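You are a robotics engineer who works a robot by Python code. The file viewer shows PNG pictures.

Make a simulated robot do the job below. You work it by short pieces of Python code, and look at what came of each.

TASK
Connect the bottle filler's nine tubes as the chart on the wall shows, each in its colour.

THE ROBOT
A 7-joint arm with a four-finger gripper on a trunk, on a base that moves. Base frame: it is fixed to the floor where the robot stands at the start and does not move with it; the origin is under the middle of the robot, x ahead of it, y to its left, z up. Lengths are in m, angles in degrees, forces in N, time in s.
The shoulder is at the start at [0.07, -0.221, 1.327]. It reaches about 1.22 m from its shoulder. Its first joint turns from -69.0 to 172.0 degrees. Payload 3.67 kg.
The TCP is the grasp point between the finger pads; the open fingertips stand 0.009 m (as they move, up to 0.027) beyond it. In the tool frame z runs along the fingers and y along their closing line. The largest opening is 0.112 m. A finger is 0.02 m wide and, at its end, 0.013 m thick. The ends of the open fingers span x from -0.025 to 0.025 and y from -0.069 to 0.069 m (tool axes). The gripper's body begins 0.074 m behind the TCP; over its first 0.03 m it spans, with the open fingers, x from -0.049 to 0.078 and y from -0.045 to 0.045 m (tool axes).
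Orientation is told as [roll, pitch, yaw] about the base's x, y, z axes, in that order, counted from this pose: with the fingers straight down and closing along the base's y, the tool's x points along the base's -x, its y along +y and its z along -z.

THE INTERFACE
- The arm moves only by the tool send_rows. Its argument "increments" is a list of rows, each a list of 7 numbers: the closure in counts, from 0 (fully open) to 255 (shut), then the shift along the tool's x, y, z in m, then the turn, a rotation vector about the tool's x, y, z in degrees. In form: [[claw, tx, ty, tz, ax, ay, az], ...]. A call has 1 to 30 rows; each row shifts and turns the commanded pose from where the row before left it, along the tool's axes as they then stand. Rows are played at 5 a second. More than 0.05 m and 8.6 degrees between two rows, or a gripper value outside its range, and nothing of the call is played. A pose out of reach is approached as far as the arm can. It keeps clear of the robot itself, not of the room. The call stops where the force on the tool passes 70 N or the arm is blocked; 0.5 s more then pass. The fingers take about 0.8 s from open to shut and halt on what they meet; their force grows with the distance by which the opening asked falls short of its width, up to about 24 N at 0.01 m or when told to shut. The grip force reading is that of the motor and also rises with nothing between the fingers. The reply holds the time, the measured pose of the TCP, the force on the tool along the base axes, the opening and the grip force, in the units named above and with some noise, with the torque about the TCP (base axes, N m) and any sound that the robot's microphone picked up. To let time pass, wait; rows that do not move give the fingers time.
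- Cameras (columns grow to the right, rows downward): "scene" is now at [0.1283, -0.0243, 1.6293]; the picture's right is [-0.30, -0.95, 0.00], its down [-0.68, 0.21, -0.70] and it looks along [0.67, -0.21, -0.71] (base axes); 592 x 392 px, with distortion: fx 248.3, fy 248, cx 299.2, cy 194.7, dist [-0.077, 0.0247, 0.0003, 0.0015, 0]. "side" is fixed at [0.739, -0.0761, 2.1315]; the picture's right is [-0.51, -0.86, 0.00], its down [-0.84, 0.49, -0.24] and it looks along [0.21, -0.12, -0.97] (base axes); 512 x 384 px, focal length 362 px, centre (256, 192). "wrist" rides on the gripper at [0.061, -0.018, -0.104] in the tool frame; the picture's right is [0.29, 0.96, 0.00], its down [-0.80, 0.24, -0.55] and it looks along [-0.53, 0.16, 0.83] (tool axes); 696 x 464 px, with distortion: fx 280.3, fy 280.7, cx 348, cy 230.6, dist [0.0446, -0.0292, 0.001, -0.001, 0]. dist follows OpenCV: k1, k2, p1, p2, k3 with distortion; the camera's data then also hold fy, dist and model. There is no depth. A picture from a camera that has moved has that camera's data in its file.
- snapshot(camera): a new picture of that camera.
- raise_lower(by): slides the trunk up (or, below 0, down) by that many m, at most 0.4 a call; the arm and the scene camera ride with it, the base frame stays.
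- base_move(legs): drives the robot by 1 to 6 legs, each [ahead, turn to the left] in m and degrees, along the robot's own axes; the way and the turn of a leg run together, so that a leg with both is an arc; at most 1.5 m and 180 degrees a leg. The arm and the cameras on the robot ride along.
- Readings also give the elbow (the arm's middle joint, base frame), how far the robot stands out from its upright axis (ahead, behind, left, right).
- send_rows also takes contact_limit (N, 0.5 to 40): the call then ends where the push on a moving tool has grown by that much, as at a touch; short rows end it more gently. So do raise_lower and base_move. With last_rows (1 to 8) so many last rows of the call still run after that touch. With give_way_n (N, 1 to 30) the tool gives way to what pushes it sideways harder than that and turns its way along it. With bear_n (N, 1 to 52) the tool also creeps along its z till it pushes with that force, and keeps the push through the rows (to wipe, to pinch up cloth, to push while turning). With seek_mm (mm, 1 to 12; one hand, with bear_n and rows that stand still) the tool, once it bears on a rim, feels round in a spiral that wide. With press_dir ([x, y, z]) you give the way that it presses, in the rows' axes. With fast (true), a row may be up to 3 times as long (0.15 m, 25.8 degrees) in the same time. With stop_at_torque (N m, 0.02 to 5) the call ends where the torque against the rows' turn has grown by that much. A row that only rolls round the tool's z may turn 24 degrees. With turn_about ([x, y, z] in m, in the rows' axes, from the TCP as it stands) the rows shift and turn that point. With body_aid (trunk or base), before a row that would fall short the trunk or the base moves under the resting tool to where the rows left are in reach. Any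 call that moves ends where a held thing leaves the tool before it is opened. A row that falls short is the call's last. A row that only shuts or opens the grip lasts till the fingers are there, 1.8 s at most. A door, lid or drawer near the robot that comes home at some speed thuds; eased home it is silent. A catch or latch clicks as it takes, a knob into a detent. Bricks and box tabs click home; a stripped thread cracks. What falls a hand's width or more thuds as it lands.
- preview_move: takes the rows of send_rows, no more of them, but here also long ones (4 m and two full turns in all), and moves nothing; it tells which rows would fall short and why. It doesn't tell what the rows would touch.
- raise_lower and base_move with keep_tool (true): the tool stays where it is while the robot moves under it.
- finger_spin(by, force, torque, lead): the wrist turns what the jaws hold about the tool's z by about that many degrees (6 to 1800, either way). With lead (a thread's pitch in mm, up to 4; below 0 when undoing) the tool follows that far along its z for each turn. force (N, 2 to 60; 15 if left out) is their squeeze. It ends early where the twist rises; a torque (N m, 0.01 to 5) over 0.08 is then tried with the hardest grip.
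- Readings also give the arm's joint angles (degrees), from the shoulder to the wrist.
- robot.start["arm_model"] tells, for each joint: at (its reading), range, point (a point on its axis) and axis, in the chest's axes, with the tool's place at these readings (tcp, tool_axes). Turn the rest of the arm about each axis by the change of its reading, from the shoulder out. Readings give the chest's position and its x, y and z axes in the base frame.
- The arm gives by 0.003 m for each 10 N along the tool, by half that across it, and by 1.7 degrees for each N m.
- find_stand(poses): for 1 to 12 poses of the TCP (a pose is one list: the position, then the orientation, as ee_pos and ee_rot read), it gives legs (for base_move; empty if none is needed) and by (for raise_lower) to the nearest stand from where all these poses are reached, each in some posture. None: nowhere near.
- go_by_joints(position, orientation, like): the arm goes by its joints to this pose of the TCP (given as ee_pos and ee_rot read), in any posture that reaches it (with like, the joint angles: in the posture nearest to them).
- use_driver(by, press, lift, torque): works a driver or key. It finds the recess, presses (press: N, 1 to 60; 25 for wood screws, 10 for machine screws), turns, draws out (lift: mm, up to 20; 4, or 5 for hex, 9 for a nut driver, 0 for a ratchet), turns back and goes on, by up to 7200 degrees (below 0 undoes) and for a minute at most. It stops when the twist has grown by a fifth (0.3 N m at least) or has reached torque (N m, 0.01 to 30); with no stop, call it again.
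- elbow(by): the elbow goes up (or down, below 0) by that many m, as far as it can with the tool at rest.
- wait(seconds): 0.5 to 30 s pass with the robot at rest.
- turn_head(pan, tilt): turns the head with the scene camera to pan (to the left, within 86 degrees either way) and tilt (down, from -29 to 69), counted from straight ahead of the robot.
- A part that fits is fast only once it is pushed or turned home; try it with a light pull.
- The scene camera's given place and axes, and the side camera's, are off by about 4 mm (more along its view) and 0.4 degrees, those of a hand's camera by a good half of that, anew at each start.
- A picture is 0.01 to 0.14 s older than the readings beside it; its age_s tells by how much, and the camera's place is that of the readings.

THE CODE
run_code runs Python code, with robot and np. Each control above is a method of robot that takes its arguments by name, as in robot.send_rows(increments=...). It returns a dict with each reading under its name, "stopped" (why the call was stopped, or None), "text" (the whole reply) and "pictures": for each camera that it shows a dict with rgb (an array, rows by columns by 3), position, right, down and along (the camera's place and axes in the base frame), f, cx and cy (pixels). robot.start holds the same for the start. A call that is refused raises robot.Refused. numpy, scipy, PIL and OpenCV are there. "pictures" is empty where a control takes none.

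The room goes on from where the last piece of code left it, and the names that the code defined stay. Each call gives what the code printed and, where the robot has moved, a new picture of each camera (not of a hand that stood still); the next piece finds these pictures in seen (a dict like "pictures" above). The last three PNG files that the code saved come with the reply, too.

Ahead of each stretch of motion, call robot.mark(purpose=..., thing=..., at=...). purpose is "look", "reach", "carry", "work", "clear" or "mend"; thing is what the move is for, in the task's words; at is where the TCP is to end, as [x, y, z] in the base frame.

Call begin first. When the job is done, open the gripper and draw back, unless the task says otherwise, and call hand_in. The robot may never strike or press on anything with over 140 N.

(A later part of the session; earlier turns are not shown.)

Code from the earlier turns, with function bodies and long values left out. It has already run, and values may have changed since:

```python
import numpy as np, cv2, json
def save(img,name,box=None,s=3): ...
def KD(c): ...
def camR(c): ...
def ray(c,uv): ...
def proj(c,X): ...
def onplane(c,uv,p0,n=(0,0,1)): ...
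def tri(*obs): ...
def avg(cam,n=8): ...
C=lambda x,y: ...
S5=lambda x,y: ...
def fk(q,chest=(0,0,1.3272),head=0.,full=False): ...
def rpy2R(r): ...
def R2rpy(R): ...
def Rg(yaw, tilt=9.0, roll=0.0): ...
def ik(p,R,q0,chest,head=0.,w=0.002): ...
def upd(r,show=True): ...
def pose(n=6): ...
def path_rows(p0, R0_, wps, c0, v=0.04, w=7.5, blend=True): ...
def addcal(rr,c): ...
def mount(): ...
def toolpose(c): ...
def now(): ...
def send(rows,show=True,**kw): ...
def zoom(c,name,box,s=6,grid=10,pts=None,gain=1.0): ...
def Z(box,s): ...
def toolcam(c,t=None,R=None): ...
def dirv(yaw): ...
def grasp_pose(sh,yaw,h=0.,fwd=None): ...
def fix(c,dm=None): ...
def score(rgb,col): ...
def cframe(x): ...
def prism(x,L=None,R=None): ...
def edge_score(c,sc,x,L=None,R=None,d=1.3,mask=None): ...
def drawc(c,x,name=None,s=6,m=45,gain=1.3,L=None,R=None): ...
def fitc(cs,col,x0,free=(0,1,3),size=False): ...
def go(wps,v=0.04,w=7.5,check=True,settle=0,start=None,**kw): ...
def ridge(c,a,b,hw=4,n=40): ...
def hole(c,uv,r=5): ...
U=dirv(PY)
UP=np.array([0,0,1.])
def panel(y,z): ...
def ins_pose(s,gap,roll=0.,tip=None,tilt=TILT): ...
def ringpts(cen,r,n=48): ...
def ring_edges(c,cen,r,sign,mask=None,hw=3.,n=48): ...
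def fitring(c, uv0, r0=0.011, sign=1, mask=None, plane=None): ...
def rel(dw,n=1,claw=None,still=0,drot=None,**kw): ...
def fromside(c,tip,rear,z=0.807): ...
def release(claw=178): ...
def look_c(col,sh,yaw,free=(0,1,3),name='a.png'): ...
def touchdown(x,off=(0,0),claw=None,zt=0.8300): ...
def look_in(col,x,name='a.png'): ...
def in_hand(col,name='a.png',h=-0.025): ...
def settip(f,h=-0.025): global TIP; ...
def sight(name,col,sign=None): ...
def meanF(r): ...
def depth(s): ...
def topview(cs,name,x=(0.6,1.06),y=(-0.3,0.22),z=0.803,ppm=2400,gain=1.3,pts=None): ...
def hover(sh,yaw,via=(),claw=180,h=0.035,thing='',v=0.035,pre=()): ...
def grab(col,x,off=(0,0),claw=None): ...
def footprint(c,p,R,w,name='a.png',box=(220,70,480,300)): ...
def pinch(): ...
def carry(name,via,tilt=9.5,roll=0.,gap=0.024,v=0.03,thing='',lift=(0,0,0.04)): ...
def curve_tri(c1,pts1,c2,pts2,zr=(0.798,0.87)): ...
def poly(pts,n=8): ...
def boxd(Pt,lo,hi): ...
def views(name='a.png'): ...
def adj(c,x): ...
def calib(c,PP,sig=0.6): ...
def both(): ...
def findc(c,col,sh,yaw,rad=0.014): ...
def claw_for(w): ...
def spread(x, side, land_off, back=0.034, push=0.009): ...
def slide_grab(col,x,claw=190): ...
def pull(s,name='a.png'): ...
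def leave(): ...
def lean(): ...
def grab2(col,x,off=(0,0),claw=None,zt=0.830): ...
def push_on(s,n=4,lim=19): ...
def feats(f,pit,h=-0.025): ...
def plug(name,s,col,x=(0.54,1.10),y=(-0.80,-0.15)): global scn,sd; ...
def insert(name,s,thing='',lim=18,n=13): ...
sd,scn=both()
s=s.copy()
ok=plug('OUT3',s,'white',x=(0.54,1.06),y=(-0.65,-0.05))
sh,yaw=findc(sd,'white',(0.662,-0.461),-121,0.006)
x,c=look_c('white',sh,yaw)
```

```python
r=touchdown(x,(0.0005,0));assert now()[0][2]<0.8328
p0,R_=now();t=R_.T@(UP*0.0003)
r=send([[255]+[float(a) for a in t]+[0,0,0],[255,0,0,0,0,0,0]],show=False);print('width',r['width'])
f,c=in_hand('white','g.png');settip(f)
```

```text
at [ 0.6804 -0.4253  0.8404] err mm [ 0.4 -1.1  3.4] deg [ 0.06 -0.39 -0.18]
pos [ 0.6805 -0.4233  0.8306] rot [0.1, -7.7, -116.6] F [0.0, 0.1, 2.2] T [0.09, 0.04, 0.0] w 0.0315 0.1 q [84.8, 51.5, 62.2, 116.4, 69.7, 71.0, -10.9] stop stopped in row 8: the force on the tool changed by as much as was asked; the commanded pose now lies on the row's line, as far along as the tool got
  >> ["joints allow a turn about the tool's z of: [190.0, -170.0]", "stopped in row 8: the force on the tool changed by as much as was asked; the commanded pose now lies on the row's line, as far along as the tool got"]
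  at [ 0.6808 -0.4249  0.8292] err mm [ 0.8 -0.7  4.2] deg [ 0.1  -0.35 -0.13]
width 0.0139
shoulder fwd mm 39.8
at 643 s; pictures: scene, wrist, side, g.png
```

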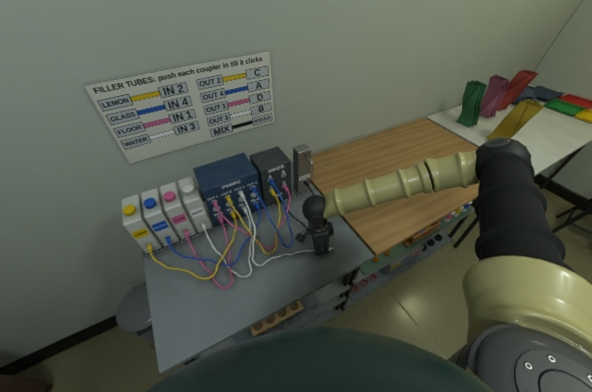

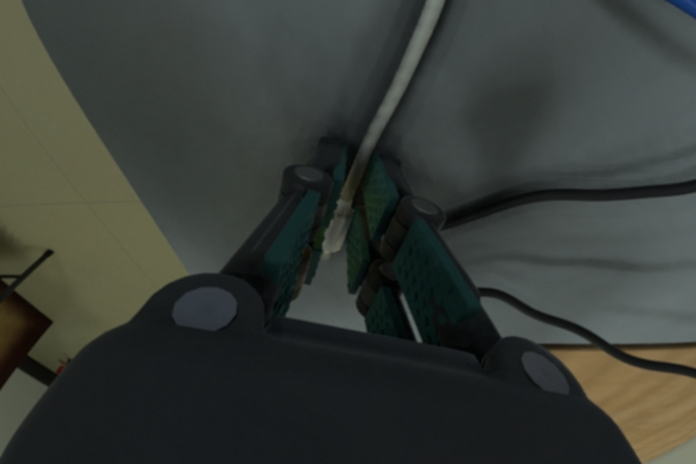

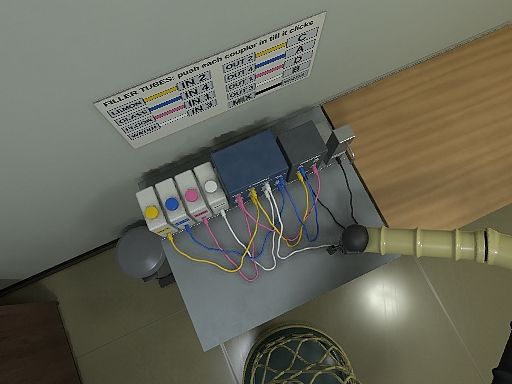

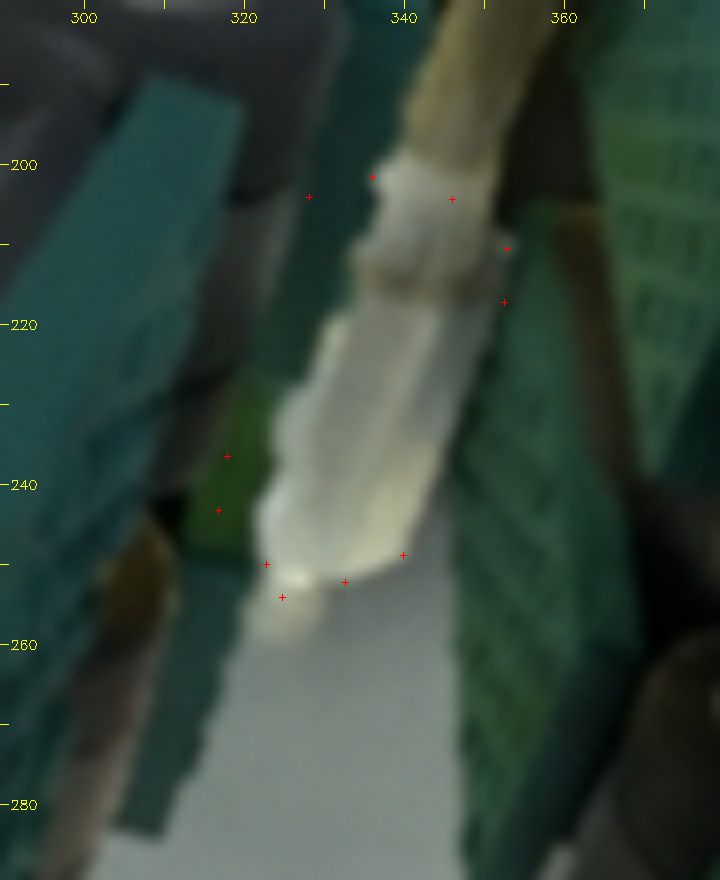

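```python
r=carry('B',via=[([0.725,-0.44,1.0],-80),([0.83,-0.445,1.04],None)],thing='white',tilt=8.5)
s=sight('B','white')
```

```text
pos [ 0.9042 -0.4487  0.9766] rot [-0.1, -8.6, -6.6] F [0.8, 0.4, 0.1] T [0.03, 0.01, 0.01] w 0.0139 23.6 q [95.2, 42.9, 68.0, 96.9, 85.3, 64.9, -136.3] stop None
  >> ['mean force: [0.51, 0.06, -0.56]', "joints allow a turn about the tool's z of: [310.0, -30.0]"]
  at [ 0.9056 -0.4478  0.9759] err mm [3.1 0.8 0.4] deg [-0.09 -0.16 -0.09]
shoulder fwd mm 39.4
B seen [ 0.9788 -0.4601  0.9542] r 11.16 24 vs stored [-2.4  3.2] tip-socket [-21.    3.5  -2.7]
at 648 s; pictures: scene, wrist, side, a.png
```

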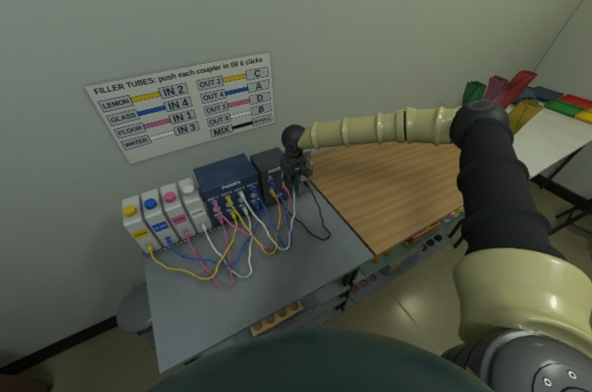

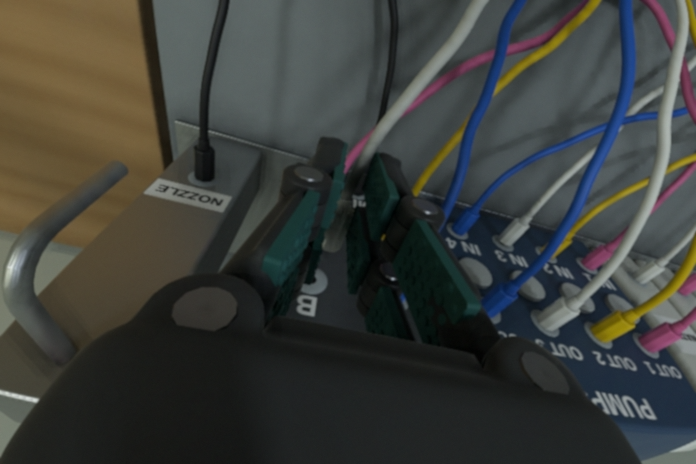

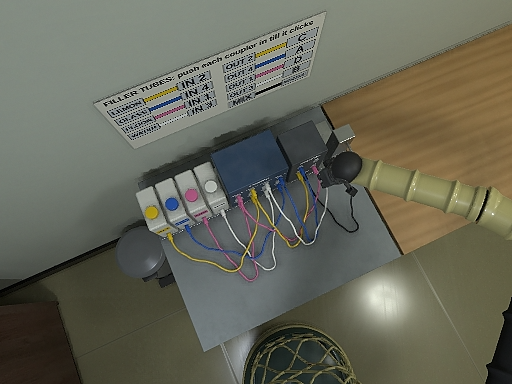

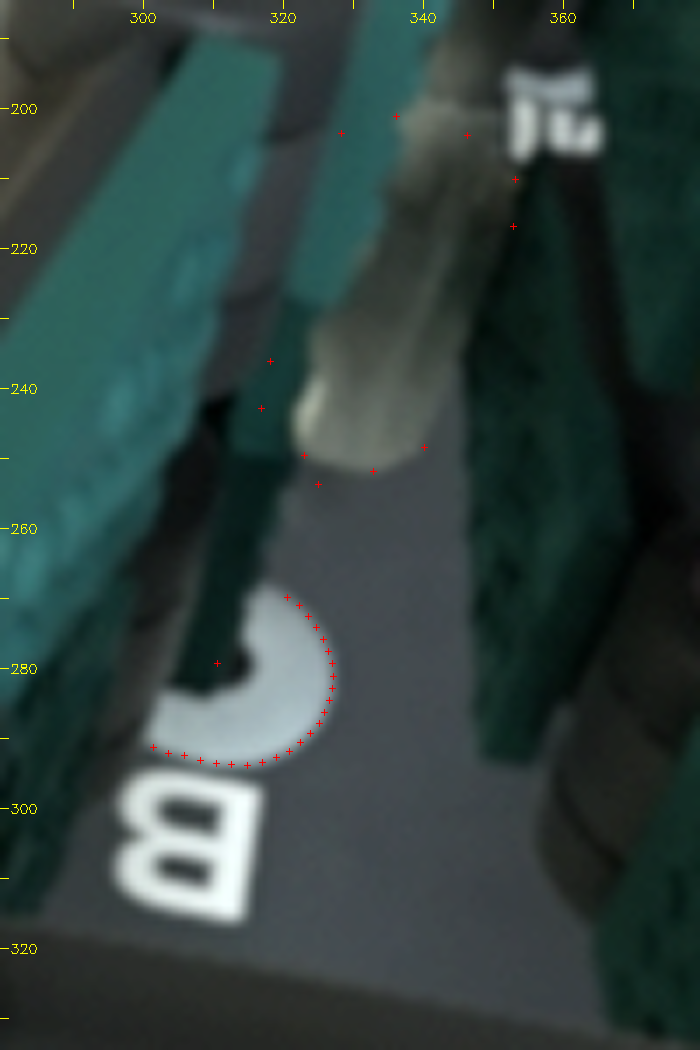

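```python
s=s.copy();s[2]=0.9524
ok=plug('B',s,'white',x=(0.54,1.06),y=(-0.65,-0.05));print(ok)
```

```text
pos [ 0.9416 -0.4553  0.9761] rot [-0.1, -8.0, -6.5] F [-9.4, 3.4, -1.7] T [0.1, 0.25, 0.09] w 0.0139 24.0 q [94.5, 39.6, 68.5, 90.2, 88.3, 65.2, -140.5] stop None
  >> ["joints allow a turn about the tool's z of: [310.0, -30.0]", 'heard: snap']
depth [14.6 -0.3 -1.3]
pull [ 5.7376  1.5699 -2.79  ] depth [16.1  0.1 -1.6] []
True
at 653 s; pictures: scene, wrist, side, a.png, b.png
```

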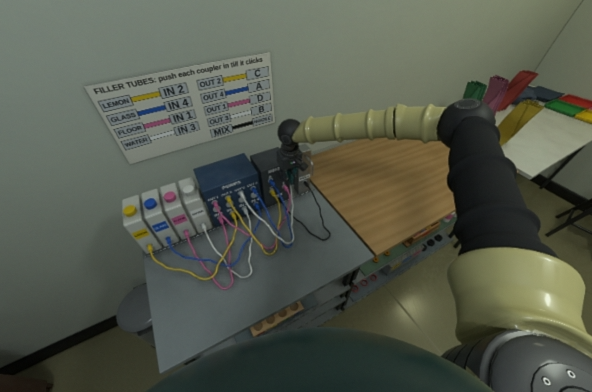

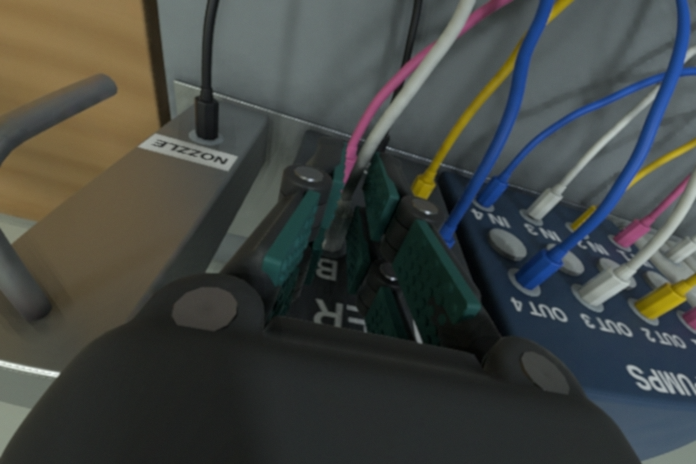

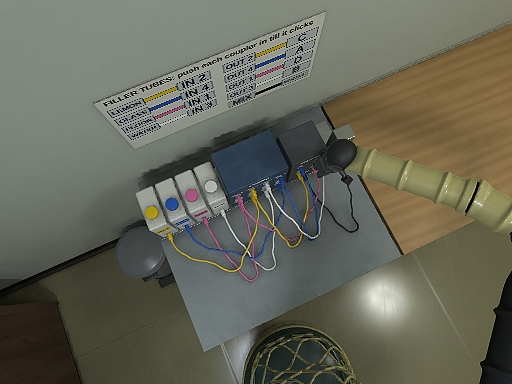

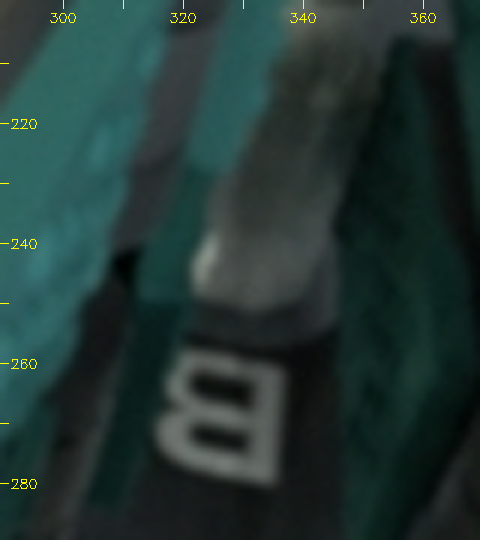

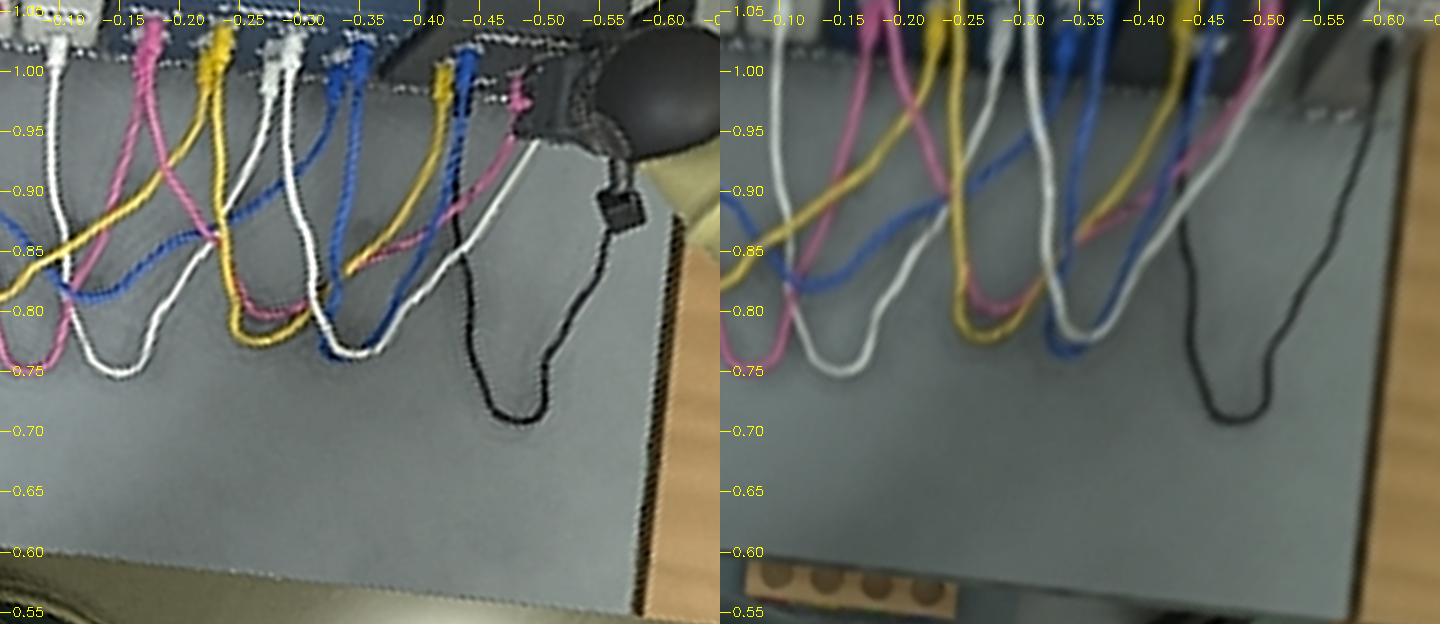

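```python
p0,R_=release()
robot.mark(purpose='clear',thing='plugged tubes',at=[0.70,-0.33,1.12])
r=go([(p0-U*0.012+UP*0.03,R_,178),(p0-U*0.07+UP*0.07,R_,170),(np.array([0.70,-0.33,1.12]),Rg(-10,18),0)],v=0.035,settle=3)
c=avg('wrist',4)
from PIL import Image
im=Image.fromarray(np.clip(c['rgb'].astype(float)*1.35,0,255).astype(np.uint8)[::-1,::-1]).resize((696*2,464*2),Image.LANCZOS);im.save('a.png')
sd,scn=both()
zoom(scn,'b.png',(115,140,345,300),6,gain=1.4)
zoom(sd,'g.png',(130,110,370,290),6,gain=1.1)
```

```text
pos [ 0.6956 -0.3308  1.1214] rot [0.0, -17.8, -10.0] F [-0.7, -0.6, -0.4] T [0.02, -0.01, -0.03] w 0.1116 0.1 q [109.0, 54.4, 69.5, 136.4, 76.6, 73.7, -104.5] stop None
  >> ['mean force: [-0.03, 0.17, 0.02]', "joints allow a turn about the tool's z of: [280.0, -70.0]"]
  at [ 0.6958 -0.3304  1.1212] err mm [-4.2 -0.4  1.2] deg [0.07 0.14 0.01]
at 658 s; pictures: scene, wrist, side, a.png, b.png, g.png
```

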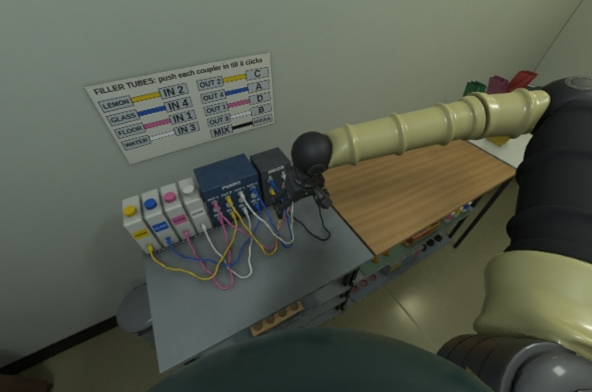

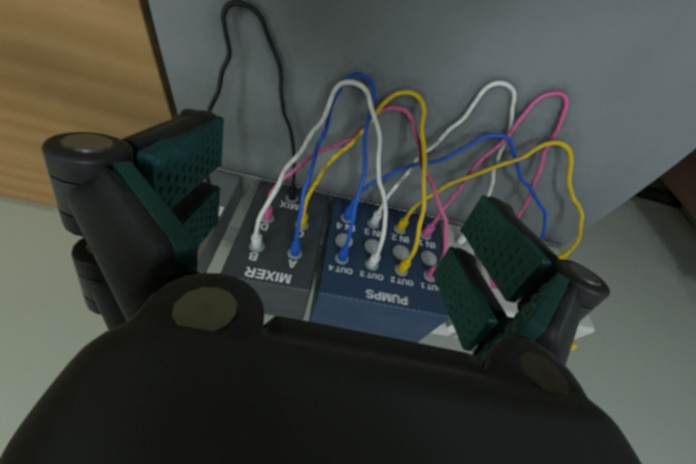

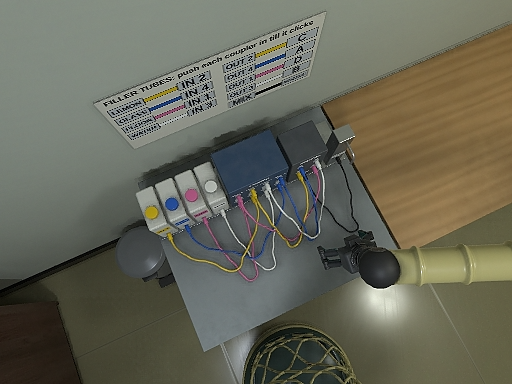

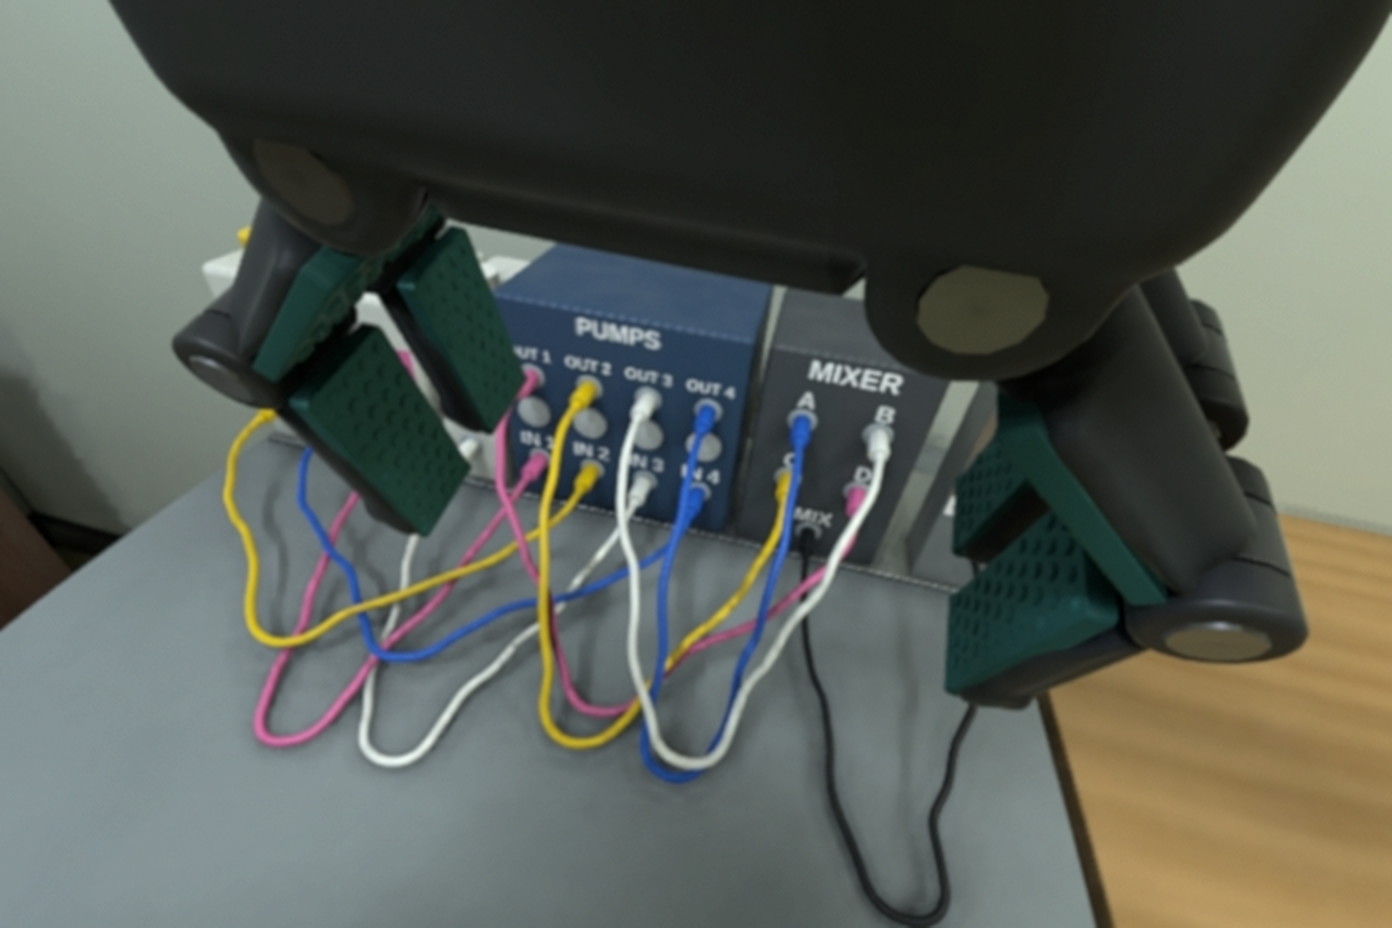

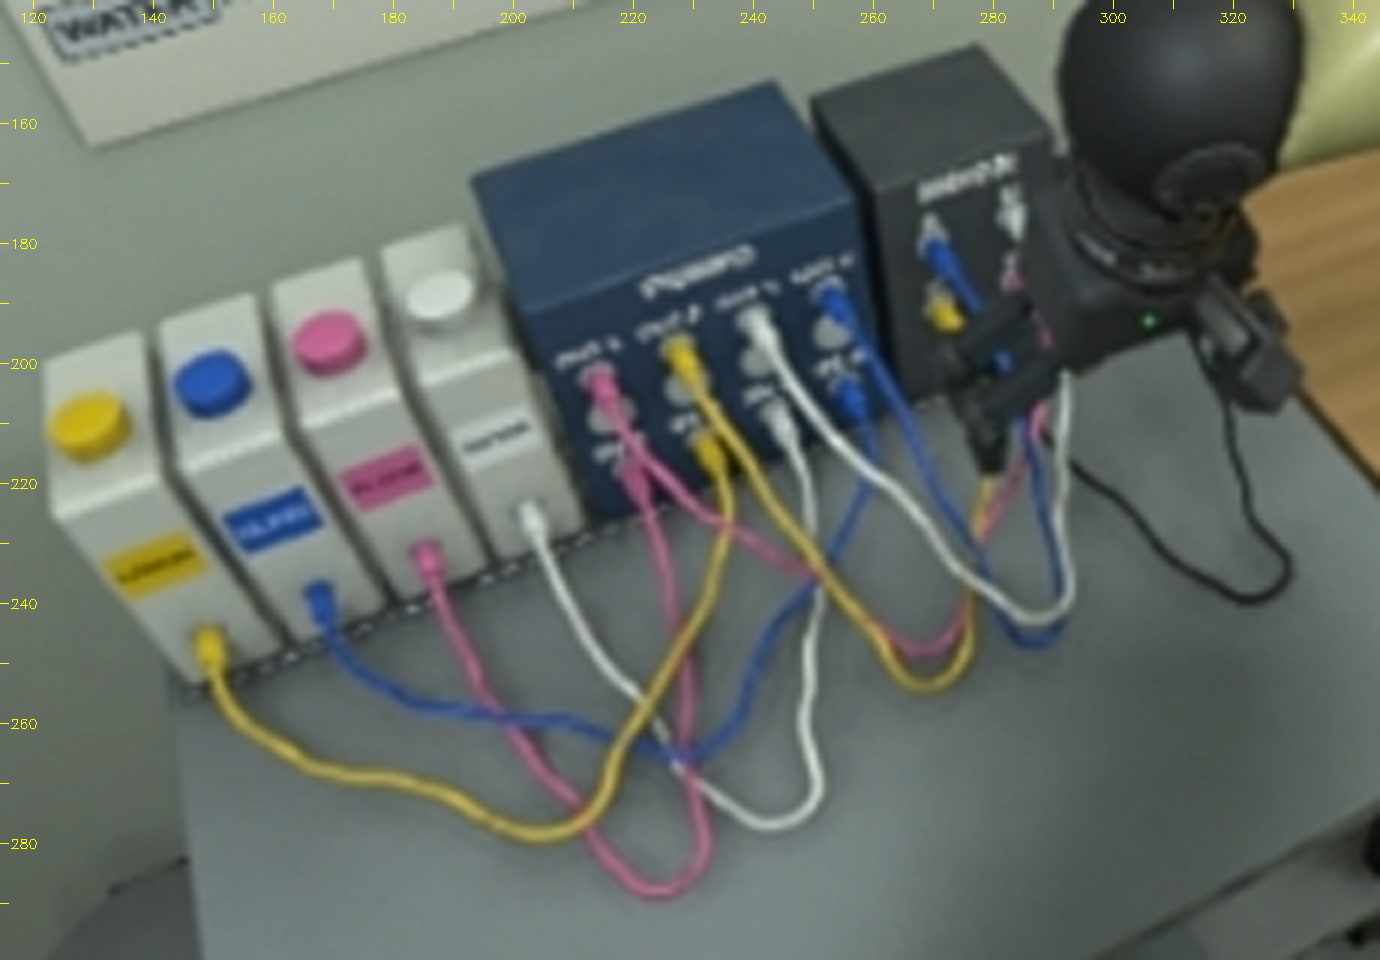

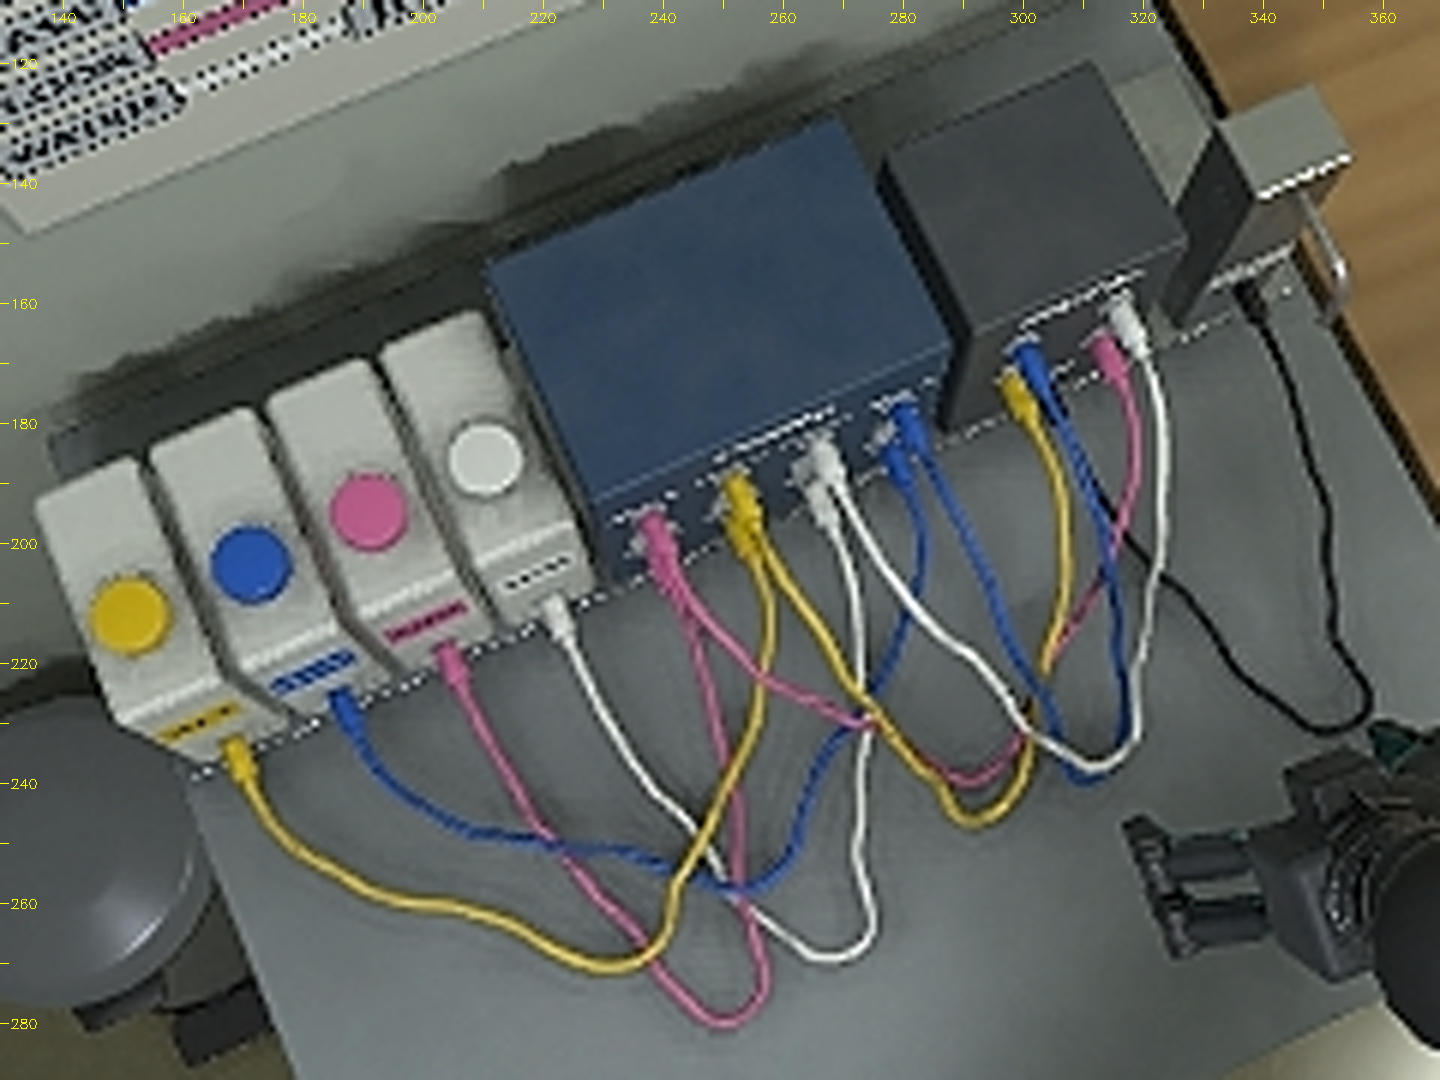

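Request:
hand_in()

```text
Handed in.
```

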